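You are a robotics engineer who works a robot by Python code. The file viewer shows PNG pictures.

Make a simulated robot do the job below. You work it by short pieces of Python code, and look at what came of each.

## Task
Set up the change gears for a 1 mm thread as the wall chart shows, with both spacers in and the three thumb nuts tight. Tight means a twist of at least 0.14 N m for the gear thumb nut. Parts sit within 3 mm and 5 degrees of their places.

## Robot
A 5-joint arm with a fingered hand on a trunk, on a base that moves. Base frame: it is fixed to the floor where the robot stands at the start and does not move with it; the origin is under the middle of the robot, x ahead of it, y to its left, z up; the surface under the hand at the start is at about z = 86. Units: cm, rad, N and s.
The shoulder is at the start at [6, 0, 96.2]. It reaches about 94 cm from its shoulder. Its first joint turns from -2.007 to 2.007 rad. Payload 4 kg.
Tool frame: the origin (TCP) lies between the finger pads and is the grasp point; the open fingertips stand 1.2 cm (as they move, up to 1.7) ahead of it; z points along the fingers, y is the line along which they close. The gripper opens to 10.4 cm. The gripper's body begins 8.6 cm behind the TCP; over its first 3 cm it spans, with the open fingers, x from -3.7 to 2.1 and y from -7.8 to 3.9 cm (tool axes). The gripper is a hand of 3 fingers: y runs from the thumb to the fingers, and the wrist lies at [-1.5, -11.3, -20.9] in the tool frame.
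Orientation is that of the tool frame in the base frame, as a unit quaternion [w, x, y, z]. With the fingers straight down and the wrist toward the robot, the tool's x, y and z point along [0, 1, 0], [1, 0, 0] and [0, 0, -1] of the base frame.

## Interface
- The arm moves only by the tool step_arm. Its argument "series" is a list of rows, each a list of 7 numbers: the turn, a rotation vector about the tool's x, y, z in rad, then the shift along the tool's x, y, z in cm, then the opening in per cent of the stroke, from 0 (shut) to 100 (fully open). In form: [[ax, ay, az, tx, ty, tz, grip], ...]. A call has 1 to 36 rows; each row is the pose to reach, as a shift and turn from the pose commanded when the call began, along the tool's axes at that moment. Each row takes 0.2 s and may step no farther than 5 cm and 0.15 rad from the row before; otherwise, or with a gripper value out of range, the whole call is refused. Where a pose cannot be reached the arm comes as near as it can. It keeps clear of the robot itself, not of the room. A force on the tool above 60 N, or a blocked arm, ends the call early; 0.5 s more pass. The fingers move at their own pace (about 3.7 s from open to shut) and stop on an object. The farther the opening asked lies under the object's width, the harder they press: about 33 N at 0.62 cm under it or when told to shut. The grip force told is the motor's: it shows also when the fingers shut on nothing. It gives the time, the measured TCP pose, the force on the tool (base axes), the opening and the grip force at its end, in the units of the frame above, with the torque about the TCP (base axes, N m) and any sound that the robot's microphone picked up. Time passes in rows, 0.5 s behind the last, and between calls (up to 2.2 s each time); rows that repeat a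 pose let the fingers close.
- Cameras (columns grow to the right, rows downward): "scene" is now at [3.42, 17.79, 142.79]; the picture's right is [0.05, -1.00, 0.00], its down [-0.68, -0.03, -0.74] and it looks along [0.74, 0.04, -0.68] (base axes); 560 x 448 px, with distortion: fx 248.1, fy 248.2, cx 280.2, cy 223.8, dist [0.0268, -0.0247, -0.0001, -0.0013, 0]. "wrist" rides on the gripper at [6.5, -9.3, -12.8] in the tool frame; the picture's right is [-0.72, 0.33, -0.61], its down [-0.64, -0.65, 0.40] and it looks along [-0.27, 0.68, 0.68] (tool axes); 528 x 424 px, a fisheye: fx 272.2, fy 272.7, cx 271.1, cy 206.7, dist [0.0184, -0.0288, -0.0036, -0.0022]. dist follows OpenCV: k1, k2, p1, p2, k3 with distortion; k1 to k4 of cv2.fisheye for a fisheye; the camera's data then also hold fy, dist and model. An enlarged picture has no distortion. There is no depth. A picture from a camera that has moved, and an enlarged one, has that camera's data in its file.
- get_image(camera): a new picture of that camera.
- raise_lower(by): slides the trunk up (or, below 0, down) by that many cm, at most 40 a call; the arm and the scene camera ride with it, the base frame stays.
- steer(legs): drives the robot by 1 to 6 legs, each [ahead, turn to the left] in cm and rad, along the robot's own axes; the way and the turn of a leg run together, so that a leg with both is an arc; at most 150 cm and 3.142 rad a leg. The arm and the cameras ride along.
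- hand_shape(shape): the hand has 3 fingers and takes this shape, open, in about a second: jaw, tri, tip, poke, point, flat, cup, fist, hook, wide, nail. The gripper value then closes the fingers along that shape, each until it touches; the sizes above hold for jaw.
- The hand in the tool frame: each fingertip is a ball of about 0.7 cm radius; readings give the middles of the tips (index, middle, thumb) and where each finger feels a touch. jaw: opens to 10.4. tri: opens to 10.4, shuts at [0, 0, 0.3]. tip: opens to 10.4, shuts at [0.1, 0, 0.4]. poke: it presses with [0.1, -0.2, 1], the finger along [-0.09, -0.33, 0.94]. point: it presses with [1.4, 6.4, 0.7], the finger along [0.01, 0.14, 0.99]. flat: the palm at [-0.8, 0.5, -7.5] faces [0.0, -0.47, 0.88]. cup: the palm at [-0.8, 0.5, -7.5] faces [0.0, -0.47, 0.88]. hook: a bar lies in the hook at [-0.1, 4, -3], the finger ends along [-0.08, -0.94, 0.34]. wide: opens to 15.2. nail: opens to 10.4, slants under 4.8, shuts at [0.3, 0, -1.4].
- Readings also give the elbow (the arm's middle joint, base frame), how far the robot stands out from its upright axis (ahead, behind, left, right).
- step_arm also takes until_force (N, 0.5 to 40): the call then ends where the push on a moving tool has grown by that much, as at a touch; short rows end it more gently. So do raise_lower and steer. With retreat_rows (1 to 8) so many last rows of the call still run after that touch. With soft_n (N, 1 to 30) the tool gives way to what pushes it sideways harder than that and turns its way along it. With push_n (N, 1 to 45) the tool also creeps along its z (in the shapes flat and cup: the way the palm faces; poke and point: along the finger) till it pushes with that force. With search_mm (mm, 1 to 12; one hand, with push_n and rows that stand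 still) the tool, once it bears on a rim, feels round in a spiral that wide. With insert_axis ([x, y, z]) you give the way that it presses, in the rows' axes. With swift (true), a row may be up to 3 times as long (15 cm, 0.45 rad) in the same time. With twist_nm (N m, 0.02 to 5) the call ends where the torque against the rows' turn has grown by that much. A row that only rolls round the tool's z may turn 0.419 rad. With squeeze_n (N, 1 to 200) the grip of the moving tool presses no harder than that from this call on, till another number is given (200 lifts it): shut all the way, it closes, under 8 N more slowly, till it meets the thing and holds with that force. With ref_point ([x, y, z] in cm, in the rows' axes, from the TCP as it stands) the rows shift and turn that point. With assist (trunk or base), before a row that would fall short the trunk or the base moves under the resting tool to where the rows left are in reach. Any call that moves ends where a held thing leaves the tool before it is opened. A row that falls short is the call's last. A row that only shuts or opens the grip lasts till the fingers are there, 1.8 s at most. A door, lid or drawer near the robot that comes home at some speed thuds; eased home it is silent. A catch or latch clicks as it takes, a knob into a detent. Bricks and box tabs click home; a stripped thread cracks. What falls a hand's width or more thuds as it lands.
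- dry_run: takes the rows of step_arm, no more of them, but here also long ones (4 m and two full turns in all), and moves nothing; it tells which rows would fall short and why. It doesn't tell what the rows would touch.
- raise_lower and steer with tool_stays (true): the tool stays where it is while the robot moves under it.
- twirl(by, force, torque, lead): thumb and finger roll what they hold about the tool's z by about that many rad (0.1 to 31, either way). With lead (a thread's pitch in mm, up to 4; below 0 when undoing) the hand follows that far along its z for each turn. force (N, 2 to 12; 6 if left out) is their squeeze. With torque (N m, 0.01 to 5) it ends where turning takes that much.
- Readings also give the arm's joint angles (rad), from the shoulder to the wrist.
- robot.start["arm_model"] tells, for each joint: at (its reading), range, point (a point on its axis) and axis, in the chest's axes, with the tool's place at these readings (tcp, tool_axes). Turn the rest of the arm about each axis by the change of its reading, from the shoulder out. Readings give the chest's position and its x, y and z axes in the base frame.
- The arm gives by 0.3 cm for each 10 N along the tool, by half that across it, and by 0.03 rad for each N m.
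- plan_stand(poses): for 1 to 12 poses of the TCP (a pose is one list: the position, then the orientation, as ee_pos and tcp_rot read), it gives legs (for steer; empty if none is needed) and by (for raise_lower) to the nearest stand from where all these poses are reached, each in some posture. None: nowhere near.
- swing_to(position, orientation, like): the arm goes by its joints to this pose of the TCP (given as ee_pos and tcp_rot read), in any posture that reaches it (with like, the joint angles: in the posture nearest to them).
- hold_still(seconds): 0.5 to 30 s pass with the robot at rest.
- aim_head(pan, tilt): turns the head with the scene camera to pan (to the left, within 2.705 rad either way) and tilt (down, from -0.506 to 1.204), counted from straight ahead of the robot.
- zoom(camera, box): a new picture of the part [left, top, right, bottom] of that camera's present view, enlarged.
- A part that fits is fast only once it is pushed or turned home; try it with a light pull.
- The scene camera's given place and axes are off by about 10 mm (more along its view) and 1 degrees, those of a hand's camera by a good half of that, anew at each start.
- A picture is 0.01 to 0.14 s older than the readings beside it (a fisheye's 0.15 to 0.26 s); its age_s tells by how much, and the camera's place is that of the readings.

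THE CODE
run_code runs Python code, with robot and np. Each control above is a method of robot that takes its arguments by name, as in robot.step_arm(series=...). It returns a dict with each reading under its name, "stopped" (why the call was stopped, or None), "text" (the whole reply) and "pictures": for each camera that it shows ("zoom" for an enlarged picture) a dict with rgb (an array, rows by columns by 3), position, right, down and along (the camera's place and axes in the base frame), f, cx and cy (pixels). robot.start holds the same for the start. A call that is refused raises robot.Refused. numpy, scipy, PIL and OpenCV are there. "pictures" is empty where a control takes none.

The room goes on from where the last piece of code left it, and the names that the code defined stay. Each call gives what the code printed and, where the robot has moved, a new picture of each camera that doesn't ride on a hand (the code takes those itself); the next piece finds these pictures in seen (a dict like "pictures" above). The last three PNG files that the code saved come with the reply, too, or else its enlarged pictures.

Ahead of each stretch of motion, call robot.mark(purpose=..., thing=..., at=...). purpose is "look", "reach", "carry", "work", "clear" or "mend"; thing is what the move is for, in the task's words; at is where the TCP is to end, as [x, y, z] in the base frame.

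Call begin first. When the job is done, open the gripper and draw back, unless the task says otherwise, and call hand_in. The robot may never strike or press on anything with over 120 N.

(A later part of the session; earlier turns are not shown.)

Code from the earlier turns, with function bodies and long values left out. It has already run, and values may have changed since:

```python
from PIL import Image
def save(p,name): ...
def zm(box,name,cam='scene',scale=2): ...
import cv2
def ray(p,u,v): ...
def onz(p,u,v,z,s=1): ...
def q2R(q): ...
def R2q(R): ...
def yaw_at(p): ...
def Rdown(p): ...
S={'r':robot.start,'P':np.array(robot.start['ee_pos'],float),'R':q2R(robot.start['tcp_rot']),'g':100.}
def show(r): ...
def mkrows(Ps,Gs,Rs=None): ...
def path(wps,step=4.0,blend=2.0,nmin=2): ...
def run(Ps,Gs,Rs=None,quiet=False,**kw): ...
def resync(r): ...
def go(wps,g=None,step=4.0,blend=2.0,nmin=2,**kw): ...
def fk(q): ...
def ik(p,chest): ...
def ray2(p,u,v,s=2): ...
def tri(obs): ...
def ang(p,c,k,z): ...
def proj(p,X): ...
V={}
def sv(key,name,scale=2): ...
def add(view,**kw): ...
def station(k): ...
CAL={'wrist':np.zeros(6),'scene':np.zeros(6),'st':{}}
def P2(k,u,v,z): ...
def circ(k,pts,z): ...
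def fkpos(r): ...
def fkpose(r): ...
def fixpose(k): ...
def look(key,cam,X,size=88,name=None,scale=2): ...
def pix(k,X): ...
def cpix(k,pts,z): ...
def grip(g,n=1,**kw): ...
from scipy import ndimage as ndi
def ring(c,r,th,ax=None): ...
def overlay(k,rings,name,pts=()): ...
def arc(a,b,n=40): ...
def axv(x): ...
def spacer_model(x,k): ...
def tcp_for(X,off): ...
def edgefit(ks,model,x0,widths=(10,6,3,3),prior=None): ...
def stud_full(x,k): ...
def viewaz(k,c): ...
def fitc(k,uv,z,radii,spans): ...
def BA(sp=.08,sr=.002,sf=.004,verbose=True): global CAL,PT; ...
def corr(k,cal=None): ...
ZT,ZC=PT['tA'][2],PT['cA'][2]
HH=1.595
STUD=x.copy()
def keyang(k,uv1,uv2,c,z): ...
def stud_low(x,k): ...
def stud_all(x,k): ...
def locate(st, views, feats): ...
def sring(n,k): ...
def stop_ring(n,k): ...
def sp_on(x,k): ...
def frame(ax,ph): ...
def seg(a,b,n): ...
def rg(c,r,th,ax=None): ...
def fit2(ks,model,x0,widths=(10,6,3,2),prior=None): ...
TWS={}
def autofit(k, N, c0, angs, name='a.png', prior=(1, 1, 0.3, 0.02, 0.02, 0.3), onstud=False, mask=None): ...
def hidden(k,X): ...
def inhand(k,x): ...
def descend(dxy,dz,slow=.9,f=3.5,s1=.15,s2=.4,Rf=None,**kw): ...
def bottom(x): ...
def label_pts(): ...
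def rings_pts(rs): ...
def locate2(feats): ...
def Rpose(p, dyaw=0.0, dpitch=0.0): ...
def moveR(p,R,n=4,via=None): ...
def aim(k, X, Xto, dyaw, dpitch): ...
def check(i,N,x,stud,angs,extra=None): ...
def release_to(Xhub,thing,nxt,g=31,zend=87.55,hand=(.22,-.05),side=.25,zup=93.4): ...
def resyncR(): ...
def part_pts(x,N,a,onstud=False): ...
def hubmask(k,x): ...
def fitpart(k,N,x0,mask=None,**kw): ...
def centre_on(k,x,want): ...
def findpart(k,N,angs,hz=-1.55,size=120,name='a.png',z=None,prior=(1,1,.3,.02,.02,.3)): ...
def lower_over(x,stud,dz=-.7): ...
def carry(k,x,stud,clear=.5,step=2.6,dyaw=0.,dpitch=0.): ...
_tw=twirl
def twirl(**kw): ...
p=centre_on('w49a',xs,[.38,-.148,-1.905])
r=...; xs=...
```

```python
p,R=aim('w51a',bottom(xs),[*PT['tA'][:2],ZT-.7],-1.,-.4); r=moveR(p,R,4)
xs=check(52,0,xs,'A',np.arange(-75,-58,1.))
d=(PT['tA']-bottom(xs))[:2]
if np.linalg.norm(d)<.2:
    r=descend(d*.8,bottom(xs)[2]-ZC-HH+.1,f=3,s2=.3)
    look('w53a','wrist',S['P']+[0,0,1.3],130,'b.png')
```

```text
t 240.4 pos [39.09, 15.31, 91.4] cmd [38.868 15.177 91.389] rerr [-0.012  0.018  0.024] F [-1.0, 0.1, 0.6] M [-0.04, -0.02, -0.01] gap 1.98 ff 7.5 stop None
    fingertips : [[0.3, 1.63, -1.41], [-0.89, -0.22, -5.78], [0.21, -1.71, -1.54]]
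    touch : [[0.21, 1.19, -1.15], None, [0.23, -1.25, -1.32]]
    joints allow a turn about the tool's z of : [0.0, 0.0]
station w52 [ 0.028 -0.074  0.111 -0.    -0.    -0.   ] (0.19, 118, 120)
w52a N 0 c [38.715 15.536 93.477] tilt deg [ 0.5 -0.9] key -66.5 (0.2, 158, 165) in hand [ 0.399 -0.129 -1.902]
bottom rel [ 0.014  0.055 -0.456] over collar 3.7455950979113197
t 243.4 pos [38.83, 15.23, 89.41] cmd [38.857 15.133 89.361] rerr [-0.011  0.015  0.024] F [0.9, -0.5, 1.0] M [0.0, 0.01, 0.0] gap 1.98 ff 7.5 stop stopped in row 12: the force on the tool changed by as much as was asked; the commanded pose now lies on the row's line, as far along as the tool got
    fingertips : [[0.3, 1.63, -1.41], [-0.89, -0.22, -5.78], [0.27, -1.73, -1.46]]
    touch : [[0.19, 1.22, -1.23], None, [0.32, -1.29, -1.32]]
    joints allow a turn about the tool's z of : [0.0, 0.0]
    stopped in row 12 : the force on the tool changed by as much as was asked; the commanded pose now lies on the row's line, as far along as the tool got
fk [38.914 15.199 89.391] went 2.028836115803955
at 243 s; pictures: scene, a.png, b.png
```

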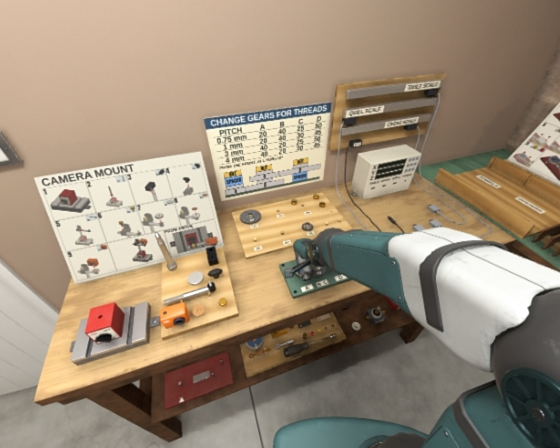

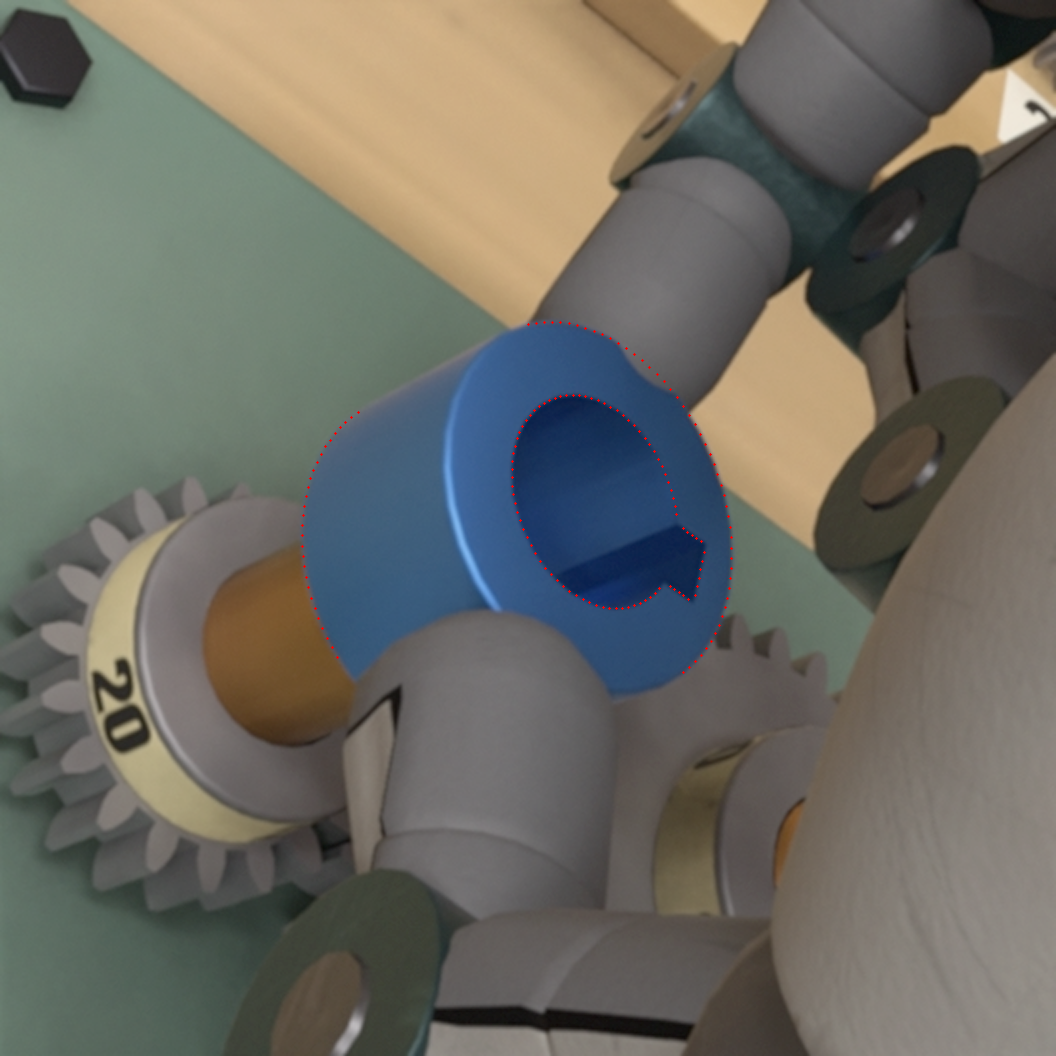

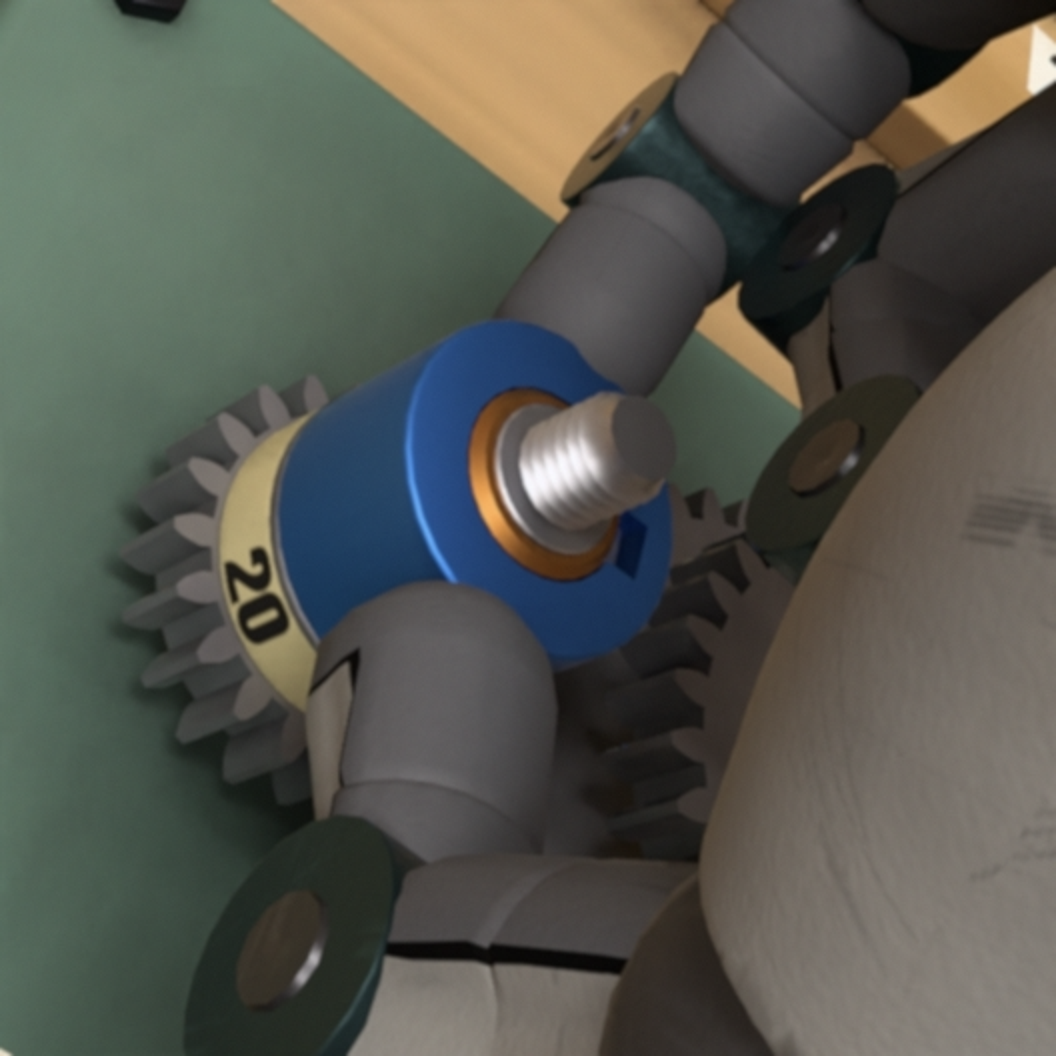

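```python
ZL=PT['l251'][2]
wa,wb=P2('s38a',0,393,86.05),P2('s38a',1010,172,86.05); nrm=np.array([-(wb-wa)[1],(wb-wa)[0]]); nrm/=np.linalg.norm(nrm)
print(wa,wb,[(n,round(float((wa[:2]-PT[n][:2])@nrm),1)) for n in('nn1','nn2','nn3')])
NUT=[1.2,.08,.08,1.17]
def nut_pts(x,k,D=None):
    D=NUT if D is None else D; ax=axv(x); c=np.array(x[:3]); a=viewaz(k,x)
    return rings_pts([(c-ax*D[1],D[0],arc(a+95,a+265,50),ax),(c-ax*(D[3]-D[2]),D[0],arc(a-85,a+85,50),ax)])
for k,n in (('w3c','nn1'),('w2b','nn2'),('w1c','nn3'),('s47a','nn3'),('s47a','nn2')):
    H=PT[n][2]-ZL
    x,e=fit2(k,lambda x,k:nut_pts(np.r_[x[:2],PT[n][2],0,0],k,[x[2],x[3],x[3],H+x[4]]),[*PT[n][:2],1.2,.06,0],(6,4,3,2),[.05,.05,1,1,.1]); print(k,x,H,e)
```

```text
[73.876 35.053 86.05 ] [88.53   0.674 86.05 ] [('nn1', 7.8), ('nn2', 7.5), ('nn3', 13.0)]
w3c [72.694 17.968  1.169  0.029 -0.001] 1.1423031396565477 (0.2, 98, 100)
w2b [76.652  9.373  1.174  0.027 -0.   ] 1.1423031396565477 (0.19, 100, 100)
w1c [71.562  7.242  1.198  0.033 -0.028] 1.1423031396565477 (0.19, 98, 100)
s47a [71.574  7.279  1.183  0.051 -0.039] 1.1423031396565477 (0.17, 95, 100)
s47a [76.655  9.377  1.188  0.067 -0.003] 1.1423031396565477 (0.18, 97, 100)
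at 243 s; pictures: none, as the robot has not moved
```

```python
NUT[:]=[1.173,.03,.03,1.14]; NH=1.14
def fitnut(k,c0,name='a.png',prior=(1,1,.3,.05,.05),span=.6,mask=None):
    c0=np.array(c0,float); C=corr(k); G=np.sqrt(sum(ndi.gaussian_gradient_magnitude(np.sqrt(V[k]['rgb'][...,i]+8.),1.3)**2 for i in range(3))); G=np.minimum(G,.6)
    A=nut_pts(np.r_[c0,0,0],k)[0]; keep=~hidden(k,A)
    if mask is not None: keep&=mask
    def sc(A):
        uv=proj(C,A); return ndi.map_coordinates(G,[uv[:,1],uv[:,0]],order=1).mean()
    b=max(((sc(A[keep]+[dx,dy,0]),dx,dy) for dx in np.arange(-span,span+.01,.03) for dy in np.arange(-span,span+.01,.03)))
    m=lambda x,k:tuple(q[keep] for q in nut_pts(x,k))
    x,e=fit2(k,m,np.r_[c0+[b[1],b[2],0],0,0],(5,4,3,2),prior)
    print(k,'nut top',x[:3],'tilt',np.degrees(x[3:5]).round(1),e,'in hand',inhand(k,x))
    if name:
        im=cv2.resize(V[k]['rgb'],None,fx=2,fy=2,interpolation=cv2.INTER_CUBIC); im=(255*(im/255.)**.75).astype(np.uint8)
        for u,v in pix(k,m(x,k)[0]): cv2.circle(im,(int(round(u)),int(round(v))),1,(0,0,255),-1)
        Image.fromarray(im).save(name)
    return x
r=release_to(PT['nn1'],'spacer on stud A','first thumb nut',hand=(.35,-.13),side=0.,zup=93.4,zend=86.9,g=30)
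look('w54a','wrist',PT['nn1']-[0,0,.4],110); xn=fitnut('w54a',PT['nn1'],prior=(1,1,.3,.005,.005))
```

```text
t 244.8 pos [38.83, 15.23, 89.41] cmd [38.857 15.133 89.361] rerr [-0.011  0.015  0.024] F [0.7, -0.6, 0.5] M [0.03, 0.0, 0.0] gap 2.83 ff 0.1 stop None
    mean force : [-0.17, -0.14, 0.19]
    fingertips : [[0.24, 2.09, -1.27], [-0.91, -0.38, -4.94], [0.23, -2.19, -1.44]]
    joints allow a turn about the tool's z of : [0.0, 0.0]
t 249.0 pos [72.84, 17.66, 86.85] cmd [72.889 17.679 86.9  ] rerr [0.003 0.003 0.005] F [0.8, -0.3, -0.5] M [0.01, 0.02, -0.01] gap 3.04 ff 0.1 stop None
    fingertips : [[0.22, 2.22, -1.38], [-0.87, -0.25, -4.8], [0.19, -2.51, -1.41]]
    joints allow a turn about the tool's z of : [0.0, 0.0]
w54a nut top [72.828 18.045 88.274] tilt [ 0.  -0.1] (0.22, 69, 85) in hand [ 0.443 -0.032 -1.354]
at 249 s; pictures: scene, a.png
```

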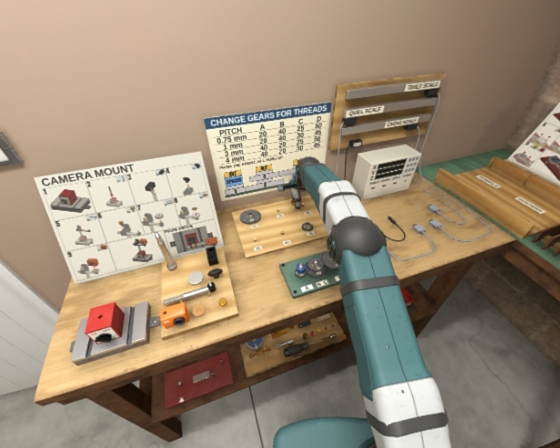

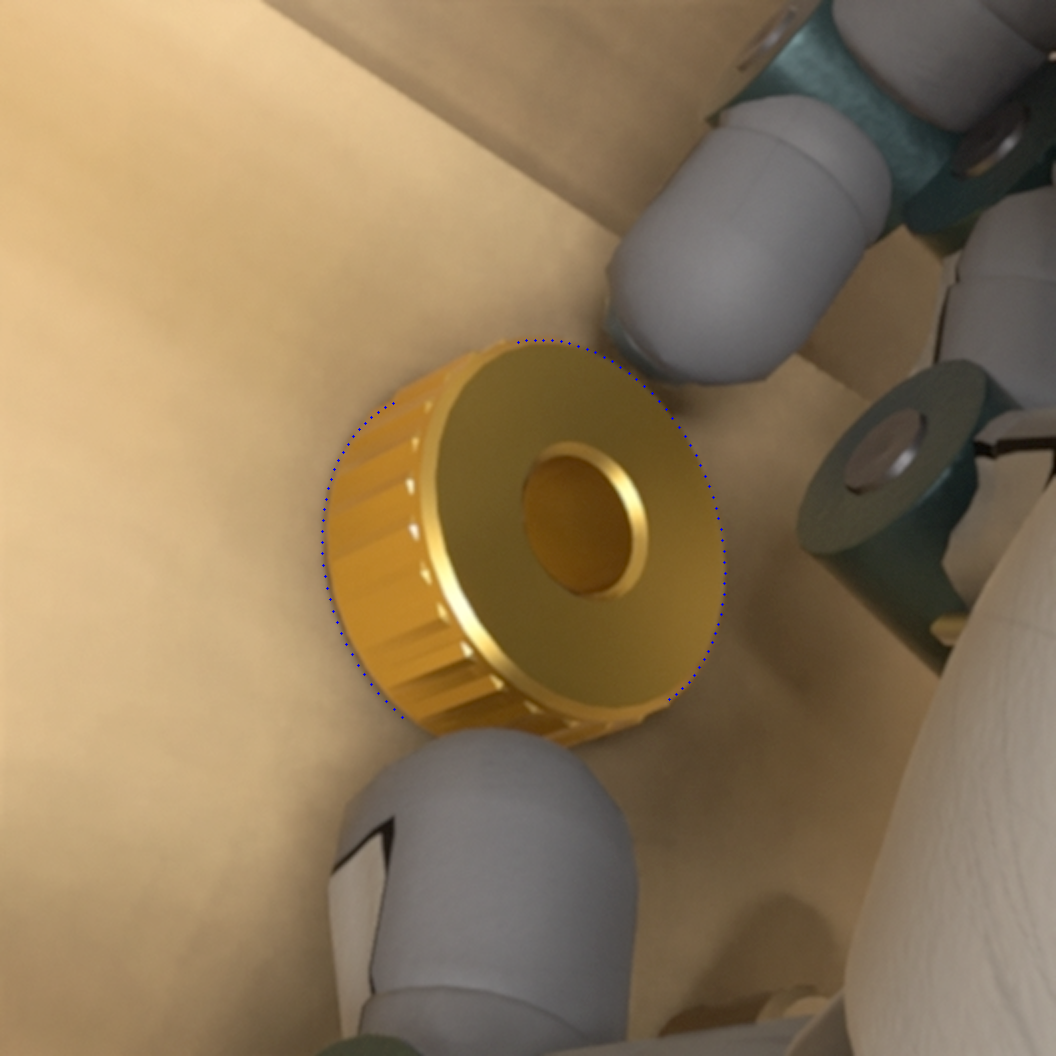

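```python
for k,n in (('w3c','nn1'),('w2b','nn2'),('w1c','nn3')):
    x,e=fit2(k,lambda x,k:rings_pts([([x[0],x[1],PT[n][2]],x[2],arc(0,355,72),None)]),[*PT[n][:2],1.08],(3,2,2),[.05,.05,1]); print(k,x,e)
x,e=fit2('w54a',lambda x,k:rings_pts([([x[0],x[1],xn[2]],x[2],arc(0,355,72),None),([x[0],x[1],xn[2]],x[3],arc(0,355,40),None)]),[*xn[:2],1.08,.47],(3,2,2),[.05,.05,1,1]); print(x,e)
look('w54b','wrist',PT['l401']+[2,0,0],150,'b.png'); look('w54d','wrist',PT['h50']-[0,0,.5],130,'c.png')
x50=None
TWS[50]=TWS[45]
print(fitpart('w1d',50,[*PT['h50'],0,0,np.radians(-67.2)],widths=(3,2,2),prior=(1,1,.3,.005,.005,.1))[:3]-PT['h50'])
print(autofit('w54d',50,PT['h50'],np.arange(-69,-65,1.),name='c.png',prior=(1,1,.3,.005,.005,.1))[:3]-PT['h50'])
```

```text
w3c [72.701 17.971  1.128] (0.22, 62, 72)
w2b [76.678  9.377  1.127] (0.22, 59, 72)
w1c [71.607  7.259  1.124] (0.18, 55, 72)
[72.84  18.045  1.133  0.498] (0.17, 105, 112)
w1d N 50 c [63.598 33.515 88.646] tilt deg [0.1 0.1] key -67.2 (0.2, 326, 426) in hand [20.417 25.4   11.36 ]
[-0.012  0.005 -0.006]
w54d N 50 c [64.37  33.554 88.304] tilt deg [0.3 0.1] key -65.2 (0.7, 155, 426) in hand [17.368 -5.092 -1.341]
[ 0.759  0.045 -0.348]
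at 249 s; pictures: b.png, c.png
```

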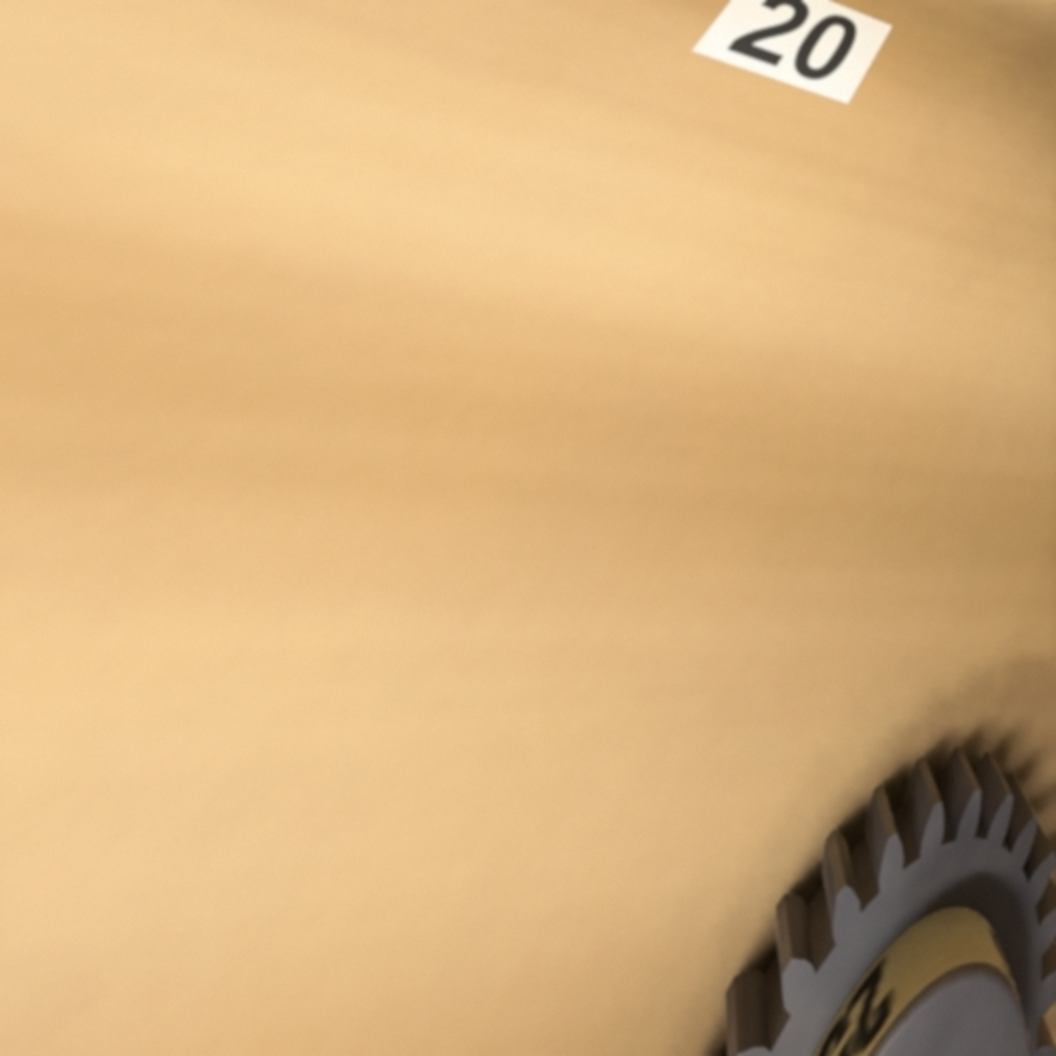

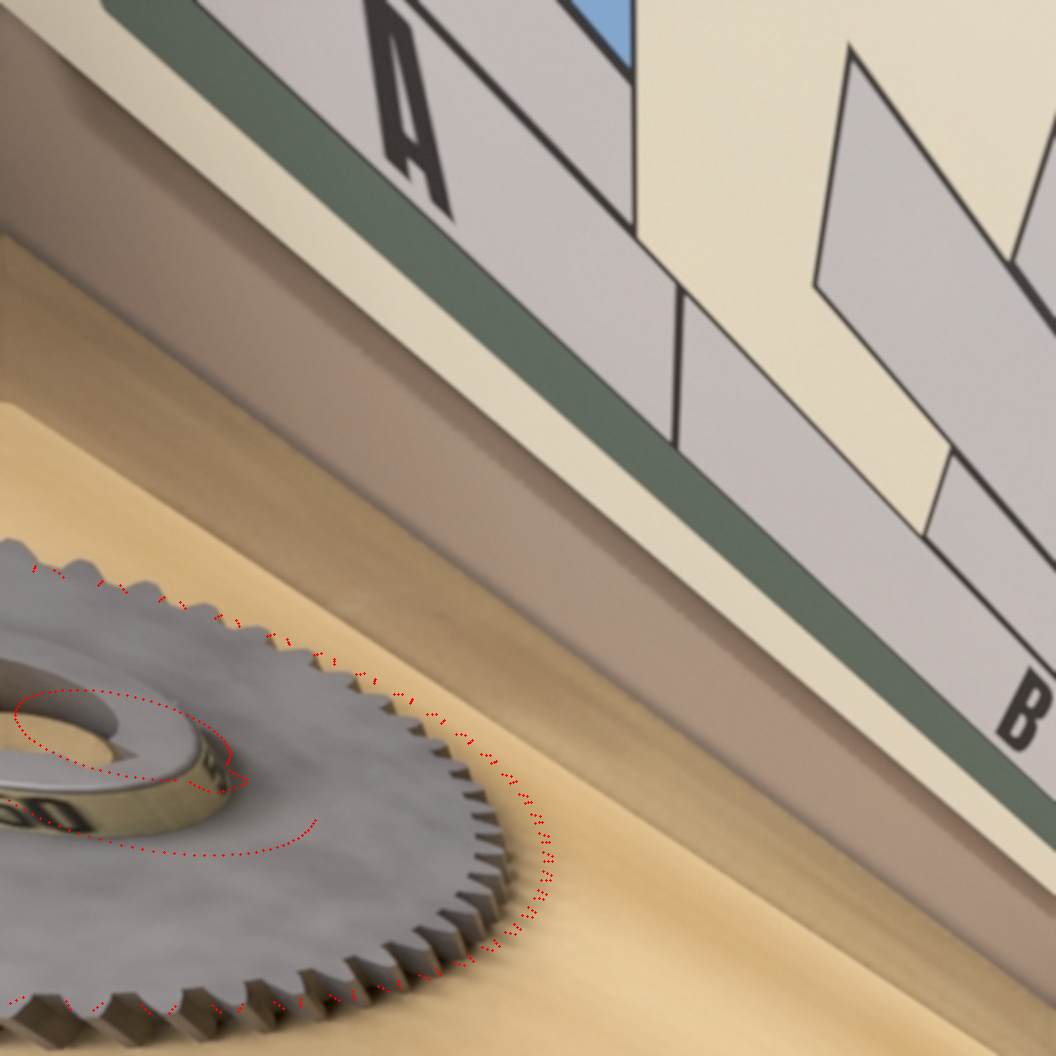

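```python
NB=[1.17,1.11]
def nut_pts(x,k,D=None):
    D=NB if D is None else D; ax=axv(x); c=np.array(x[:3]); a=viewaz(k,x)
    return rings_pts([(c,1.127,arc(0,355,72),ax),(c,.495,arc(0,351,40),ax),(c-ax*D[1],D[0],arc(a-85,a+85,40),ax)])
keep=~hidden('w54a',nut_pts(xn,'w54a')[0])
x,e=fit2('w54a',lambda x,k:tuple(q[keep] for q in nut_pts(np.r_[x[:3],0,0],k,x[3:5])),[*xn[:3],1.17,1.11],(3,2,2),[1,1,1,.1,.1]); print(x,e); NB[:]=x[3:5]
xn=fitnut('w54a',PT['nn1'],name=None)
def nbot(x): return x[:3]-axv(x)*NH
def carry_nut(k,x,stud,clear=.35,step=3.6,low=False):
    offb=inhand(k,nbot(x)); tg=tcp_for(np.r_[PT['t'+stud][:2],ZT+clear],offb); p=S['P'].copy(); S['hand']=inhand(k,x)
    return go([p+[0,0,2.0],np.r_[p[:2]*.35+tg[:2]*.65,tg[2]+1.2],tg+[0,0,1.1],tg],blend=[1.,3,.9],step=step)
def checknut(i,stud,prior=(1,1,.3,.1,.1),z=None):
    h=S['hand']; k=f'w{i}a'; c0=S['P']+S['R']@h
    look(k,'wrist',c0-[0,0,.8],110); look(f'w{i}c','wrist',PT['cB']+[-3.2,-1,0],150)
    locate2({f'w{i}c':label_pts()})
    Pt,Rt=fkpose(S['r']); c0=Pt+CAL['st'][f'w{i}'][:3]+Rt@h
    x=fitnut(k,c0,prior=prior,span=.45); S['hand']=inhand(k,x); print('nut bottom rel stud top',nbot(x)-PT['t'+stud]); return x
p=centre_on('w54a',xn,[.36,-.14,-1.8]); print(p)
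r=run([(S['P']+p)/2,p,p,p,p],[30,30,0,0,0],squeeze_n=7)
look('w55a','wrist',PT['nn1']-[0,0,.4],110); xn=fitnut('w55a',xn[:3],name='b.png')
if r['finger_gap']>1.75:
    robot.mark(purpose='carry',thing='thumb nut onto the middle stud',at=[40.6,11.05,91.4])
    r=carry_nut('w55a',xn,'B'); xn=checknut(56,'B')
```

```text
[72.79  18.066 88.331  1.189  1.083] (0.19, 128, 141)
w54a nut top [72.79  18.066 88.33 ] tilt [-0.  0.] (0.2, 128, 140) in hand [ 0.472 -0.065 -1.411]
[72.94  17.804 86.511]
t 251.1 pos [72.91, 17.76, 86.51] cmd [72.94  17.804 86.511] rerr [0.001 0.004 0.005] F [-1.7, 0.0, -0.2] M [0.01, -0.01, -0.02] gap 1.8 ff 7.0 stop None
    mean force : [-0.21, 0.12, 0.24]
    fingertips : [[0.27, 1.54, -1.29], [-0.87, -0.32, -5.59], [0.27, -1.86, -1.52]]
    touch : [[0.16, 1.1, -1.28], None, [0.18, -1.19, -1.33]]
    joints allow a turn about the tool's z of : [0.0, 0.0]
w55a nut top [72.641 18.094 88.382] tilt [1.4 0.2] (0.21, 108, 122) in hand [ 0.371 -0.253 -1.858]
t 254.7 pos [40.62, 11.1, 91.99] cmd [40.771 11.077 91.97 ] rerr [0.001 0.004 0.009] F [0.6, 0.6, 0.8] M [0.05, 0.0, -0.01] gap 1.81 ff 7.1 stop None
    fingertips : [[0.27, 1.54, -1.29], [-0.91, -0.27, -5.92], [0.27, -1.86, -1.52]]
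    touch : [[0.23, 1.1, -1.24], None, [0.18, -1.15, -1.36]]
    joints allow a turn about the tool's z of : [0.0, 0.0]
station w56 [-0.004 -0.03  -0.02  -0.    -0.     0.   ] (0.2, 115, 120)
w56a nut top [40.545 11.307 93.759] tilt [0.5 0.2] (0.33, 101, 119) in hand [ 0.322 -0.18  -1.765]
nut bottom rel stud top [ 0.117 -0.074  0.28 ]
at 255 s; pictures: scene, b.png, a.png
```

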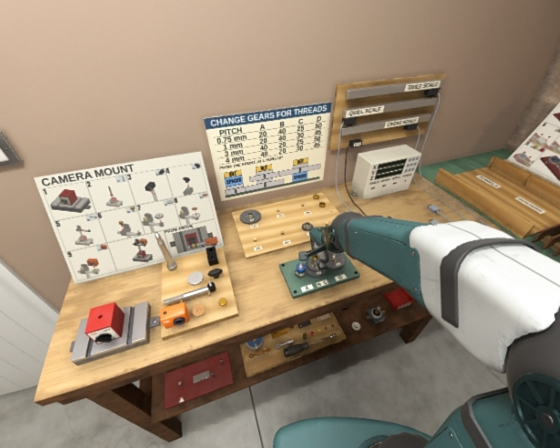

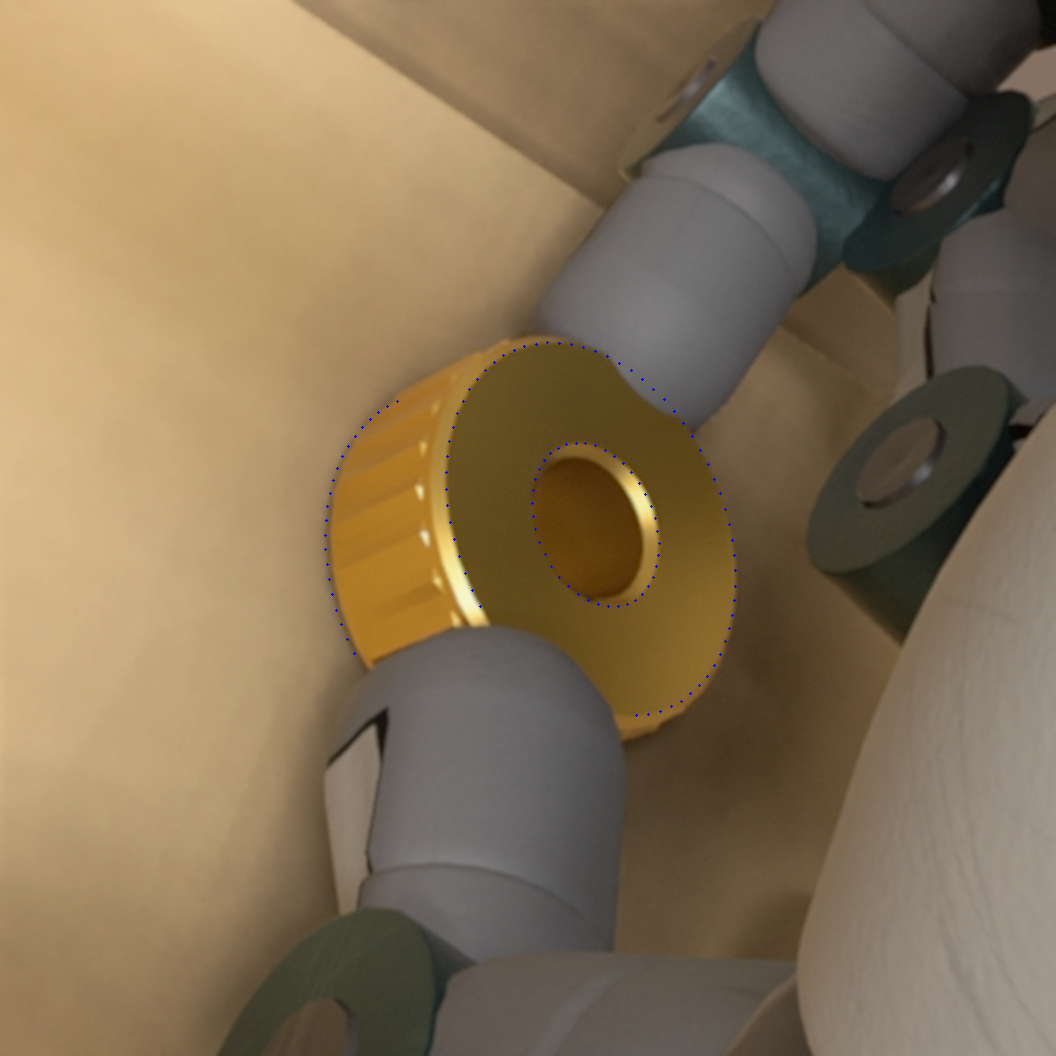

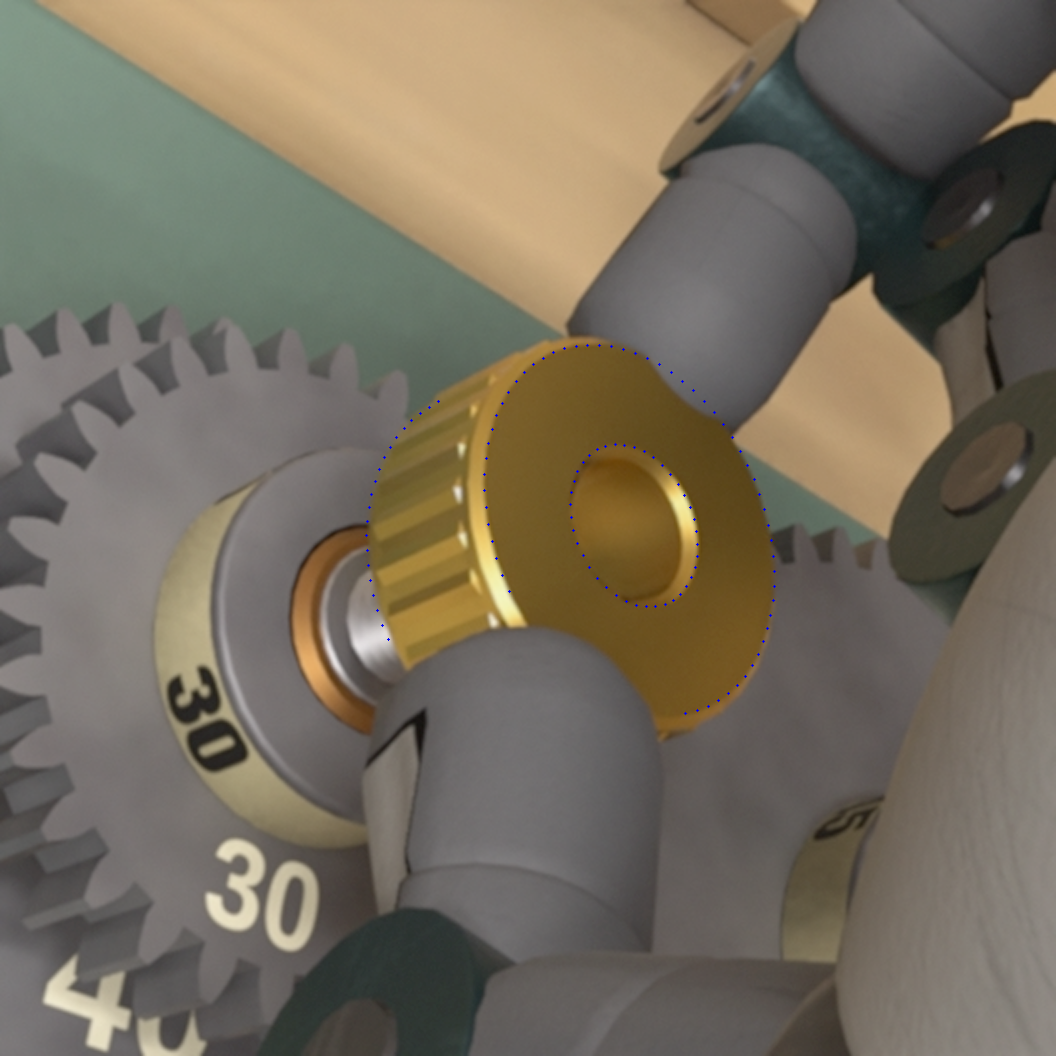

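```python
r=descend([-.095,.07],.85,slow=.85,f=2.5,s1=.085)
xn=checknut(57,'B')
```

```text
t 257.1 pos [40.67, 11.12, 91.42] cmd [40.676 11.147 91.342] rerr [0.003 0.003 0.005] F [0.9, -2.5, 0.8] M [0.01, -0.01, -0.03] gap 1.81 ff 6.9 stop stopped in row 9: the force on the tool changed by as much as was asked; the commanded pose now lies on the row's line, as far along as the tool got
    fingertips : [[0.27, 1.54, -1.29], [-0.91, -0.27, -5.92], [0.27, -1.86, -1.52]]
    touch : [[0.14, 1.15, -1.06], None, [0.12, -1.27, -1.28]]
    joints allow a turn about the tool's z of : [0.0, 0.0]
    stopped in row 9 : the force on the tool changed by as much as was asked; the commanded pose now lies on the row's line, as far along as the tool got
fk [40.679 11.216 91.344] went 0.628392102270567
station w57 [ 0.023 -0.092 -0.078 -0.    -0.    -0.   ] (0.19, 113, 120)
w57a nut top [40.44  11.364 93.041] tilt [0.1 0.5] (0.27, 96, 118) in hand [ 0.297 -0.206 -1.774]
nut bottom rel stud top [ 0.019 -0.024 -0.438]
at 257 s; pictures: scene, a.png
```

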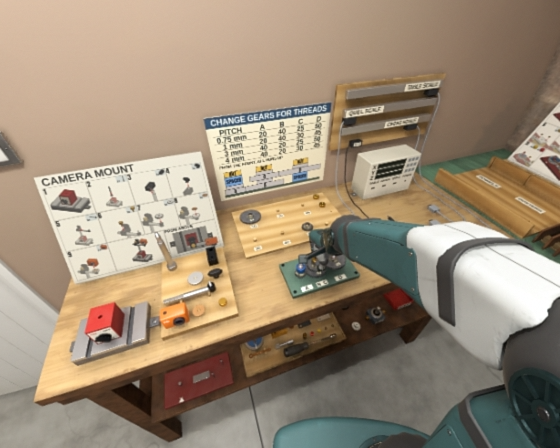

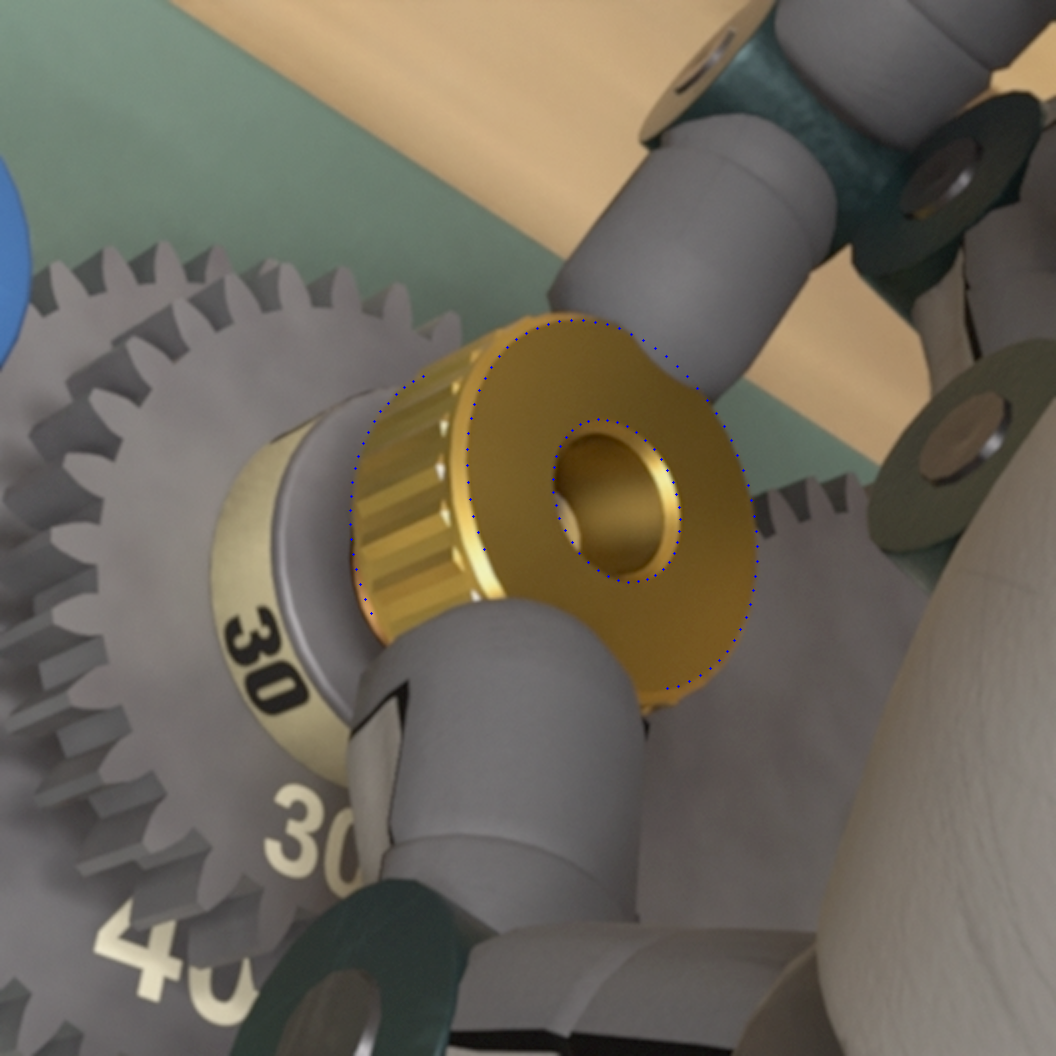

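```python
robot.mark(purpose='work',thing='thumb nut on the middle stud, screw it down',at=[float(S['P'][0]),float(S['P'][1]),float(S['P'][2]-.5)])
r=run([S['P']+[.015,-.06,0]],[0],[S['R']])
def twirl(**kw):
    r=_tw(**kw); S['g']=27.
    if 'lead' in kw: S['P']=S['P']-[0,0,r['fingers rolled']/2/np.pi*kw['lead']/10]
    print('fk',fkpose(r)[0],S['P']); return r
r=twirl(by=3.2,force=6,lead=1.25); print(r['text'][-400:])
xn=checknut(58,'B')
```

```text
t 257.4 pos [40.67, 11.12, 91.42] cmd [40.691 11.087 91.342] rerr [0.003 0.003 0.005] F [0.6, -2.4, -0.3] M [0.06, -0.01, -0.02] gap 1.81 ff 6.9 stop None
    fingertips : [[0.27, 1.54, -1.29], [-0.91, -0.27, -5.92], [0.27, -1.86, -1.52]]
    touch : [[0.04, 1.14, -1.1], None, [0.17, -1.32, -1.27]]
    joints allow a turn about the tool's z of : [0.0, 0.0]
t 272.1 pos [40.67, 11.08, 91.39] cmd [40.691 11.087 91.342] rerr [0.003 0.003 0.004] F [0.1, -0.5, 0.1] M [-0.04, -0.01, 0.01] gap 2.52 ff 0.0 stop None
    fingertips : [[0.85, 2.03, -1.35], [-0.86, -0.33, -5.18], [-0.33, -1.97, -1.48]]
    fingers rolled : 3.159
    strokes : 7
fk [40.7   11.124 91.342] [40.691 11.087 91.279]
 -1.48]]
joint angles: [-0.22, -0.054, 0.0, 2.26, 0.0, 0.291, 0.005]
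elbow: [-0.01, 0.25, 130.42]
trunk travel left (down, up): [-47.5, 51.5]
robot x, y, heading: [-8.13, 0.14, -0.005]
stands out: [54.6, 28.6, 32.6, 32.6]
chest position: [-7.86, 0.05, 96.24]
chest axes: [[1.0, 0.0002, 0.0], [-0.0002, 1.0, -0.0001], [0.0, 0.0001, 1.0]]
head pan, tilt: [0.051, 0.744]
fingers rolled: 3.159
strokes: 7
station w58 [ 0.002 -0.026 -0.105 -0.    -0.     0.   ] (0.19, 112, 120)
w58a nut top [40.491 11.339 92.898] tilt [-0.4  0.6] (0.36, 115, 130) in hand [ 0.287 -0.157 -1.66 ]
nut bottom rel stud top [ 0.08  -0.05  -0.581]
at 272 s; pictures: scene, a.png
```

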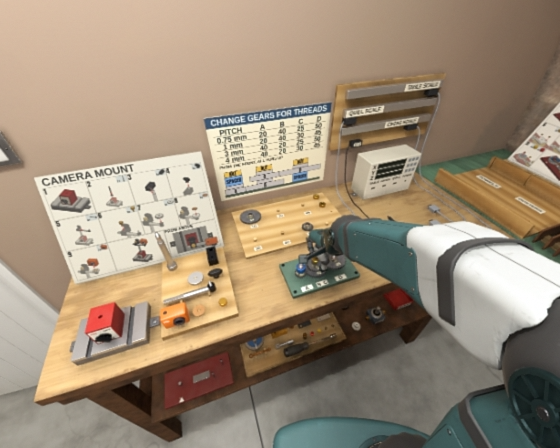

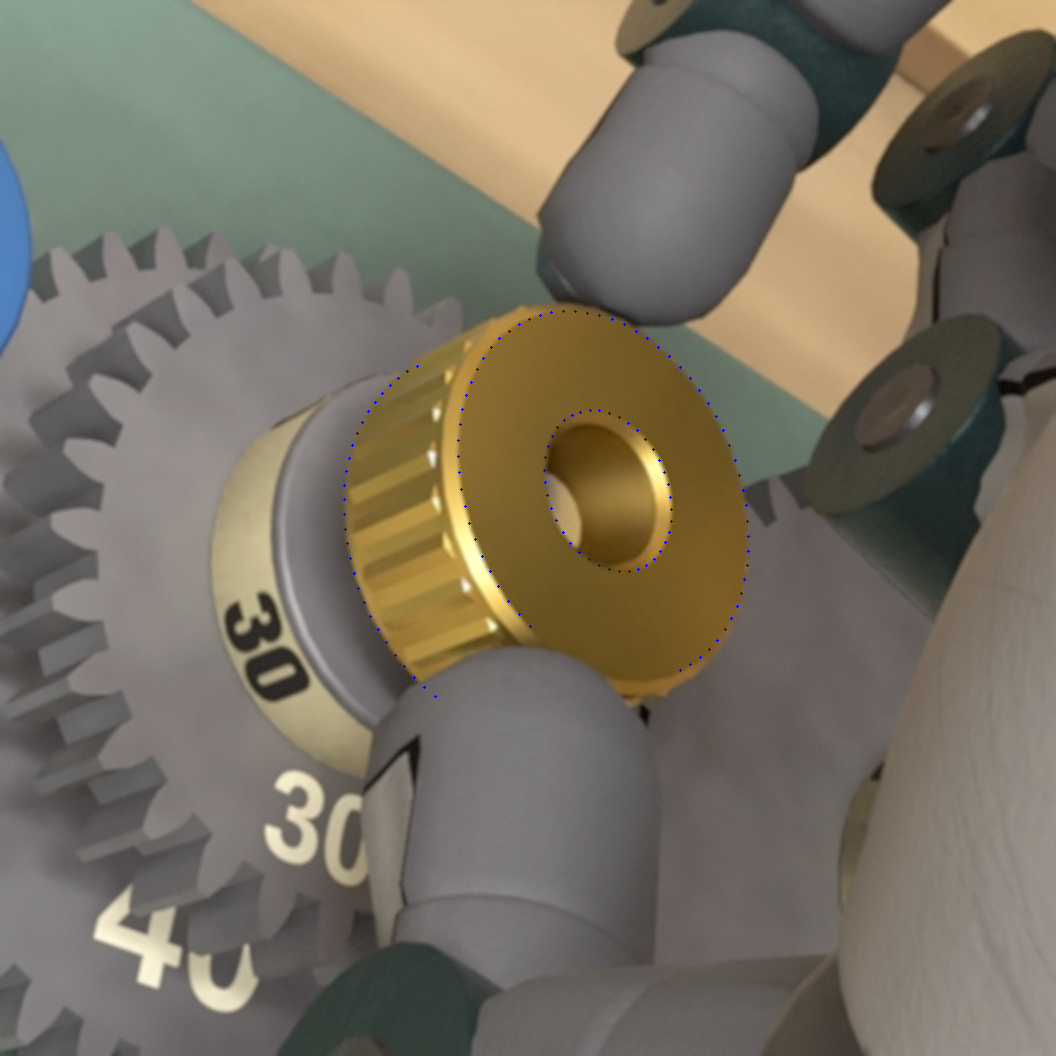

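```python
def nutz(i,stud,name='a.png'):
    k=f'w{i}a'; look(k,'wrist',PT['t'+stud]-[0,0,.5],110); look(f'w{i}c','wrist',PT['cB']+[-3.2,-1,0],150); locate2({f'w{i}c':label_pts()})
    return nutz_(k,stud,name)
def nutz_(k,stud,name=None):
    C=corr(k); G=np.sqrt(sum(ndi.gaussian_gradient_magnitude(np.sqrt(V[k]['rgb'][...,i]+8.),1.3)**2 for i in range(3))); G=np.minimum(G,.6)
    c0=PT['t'+stud]+[0,0,.4]; A=nut_pts(np.r_[c0,0,0],k)[0]; A=A[~hidden(k,A)]
    def sc(A):
        uv=proj(C,A); return ndi.map_coordinates(G,[uv[:,1],uv[:,0]],order=1).mean()
    dz=max((sc(A+[0,0,d]),d) for d in np.arange(-.5,.7,.01))[1]
    x=fitnut(k,c0+[0,0,dz],name=name,prior=(.004,.004,.3,.02,.02),span=0); print('nut bottom below stud top',ZT-nbot(x)[2],' gap to shoulder',nbot(x)[2]-STUD[3]); return x
nutz_('w57a','B'); nutz_('w58a','B')
r=run([S['P']-[0,0,.08]],[27],[S['R']])
r=twirl(by=26,force=6,lead=1.25)
xn=nutz(59,'B')
```

```text
w57a nut top [40.417 11.374 93.066] tilt [0.3 0.5] (0.24, 95, 118) in hand [ 0.313 -0.226 -1.799]
nut bottom below stud top 0.41243157654150764  gap to shoulder 0.5207836613268739
w58a nut top [40.417 11.372 92.98 ] tilt [0.1 0.4] (0.36, 95, 130) in hand [ 0.334 -0.222 -1.743]
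nut bottom below stud top 0.49842888628045046  gap to shoulder 0.4347863515879311
t 272.6 pos [40.67, 11.09, 91.2] cmd [40.691 11.087 91.199] rerr [0.003 0.003 0.004] F [0.3, -0.3, 0.0] M [-0.02, -0.02, 0.02] gap 2.76 ff 0.0 stop None
    fingertips : [[0.2, 2.1, -1.35], [-0.84, -0.45, -4.6], [0.14, -2.14, -1.54]]
    joints allow a turn about the tool's z of : [0.0, 0.0]
t 329.3 pos [40.53, 11.19, 90.84] cmd [40.691 11.087 91.199] rerr [0.002 0.003 0.007] F [-1.2, -1.7, 1.2] M [-0.02, 0.0, 0.0] gap 1.91 ff 4.4 stop the wrist has no room to roll
    mean force : [-0.52, -0.55, 0.69]
    fingertips : [[0.3, 1.56, -1.43], [-0.88, -0.34, -5.62], [0.24, -1.81, -1.5]]
    touch : [[0.19, 1.06, -1.21], None, [0.23, -1.25, -1.49]]
    fingers rolled : 15.394
    strokes : 25
fk [40.707 11.216 90.883] [40.691 11.087 90.893]
station w59 [ 0.004 -0.09  -0.063  0.     0.    -0.   ] (0.19, 106, 120)
w59a nut top [40.419 11.379 92.564] tilt [0.3 0.4] (0.26, 94, 117) in hand [ 0.315 -0.235 -1.742]
nut bottom below stud top 0.9143974187660433  gap to shoulder 0.018817819102338262
at 329 s; pictures: scene, a.png
```

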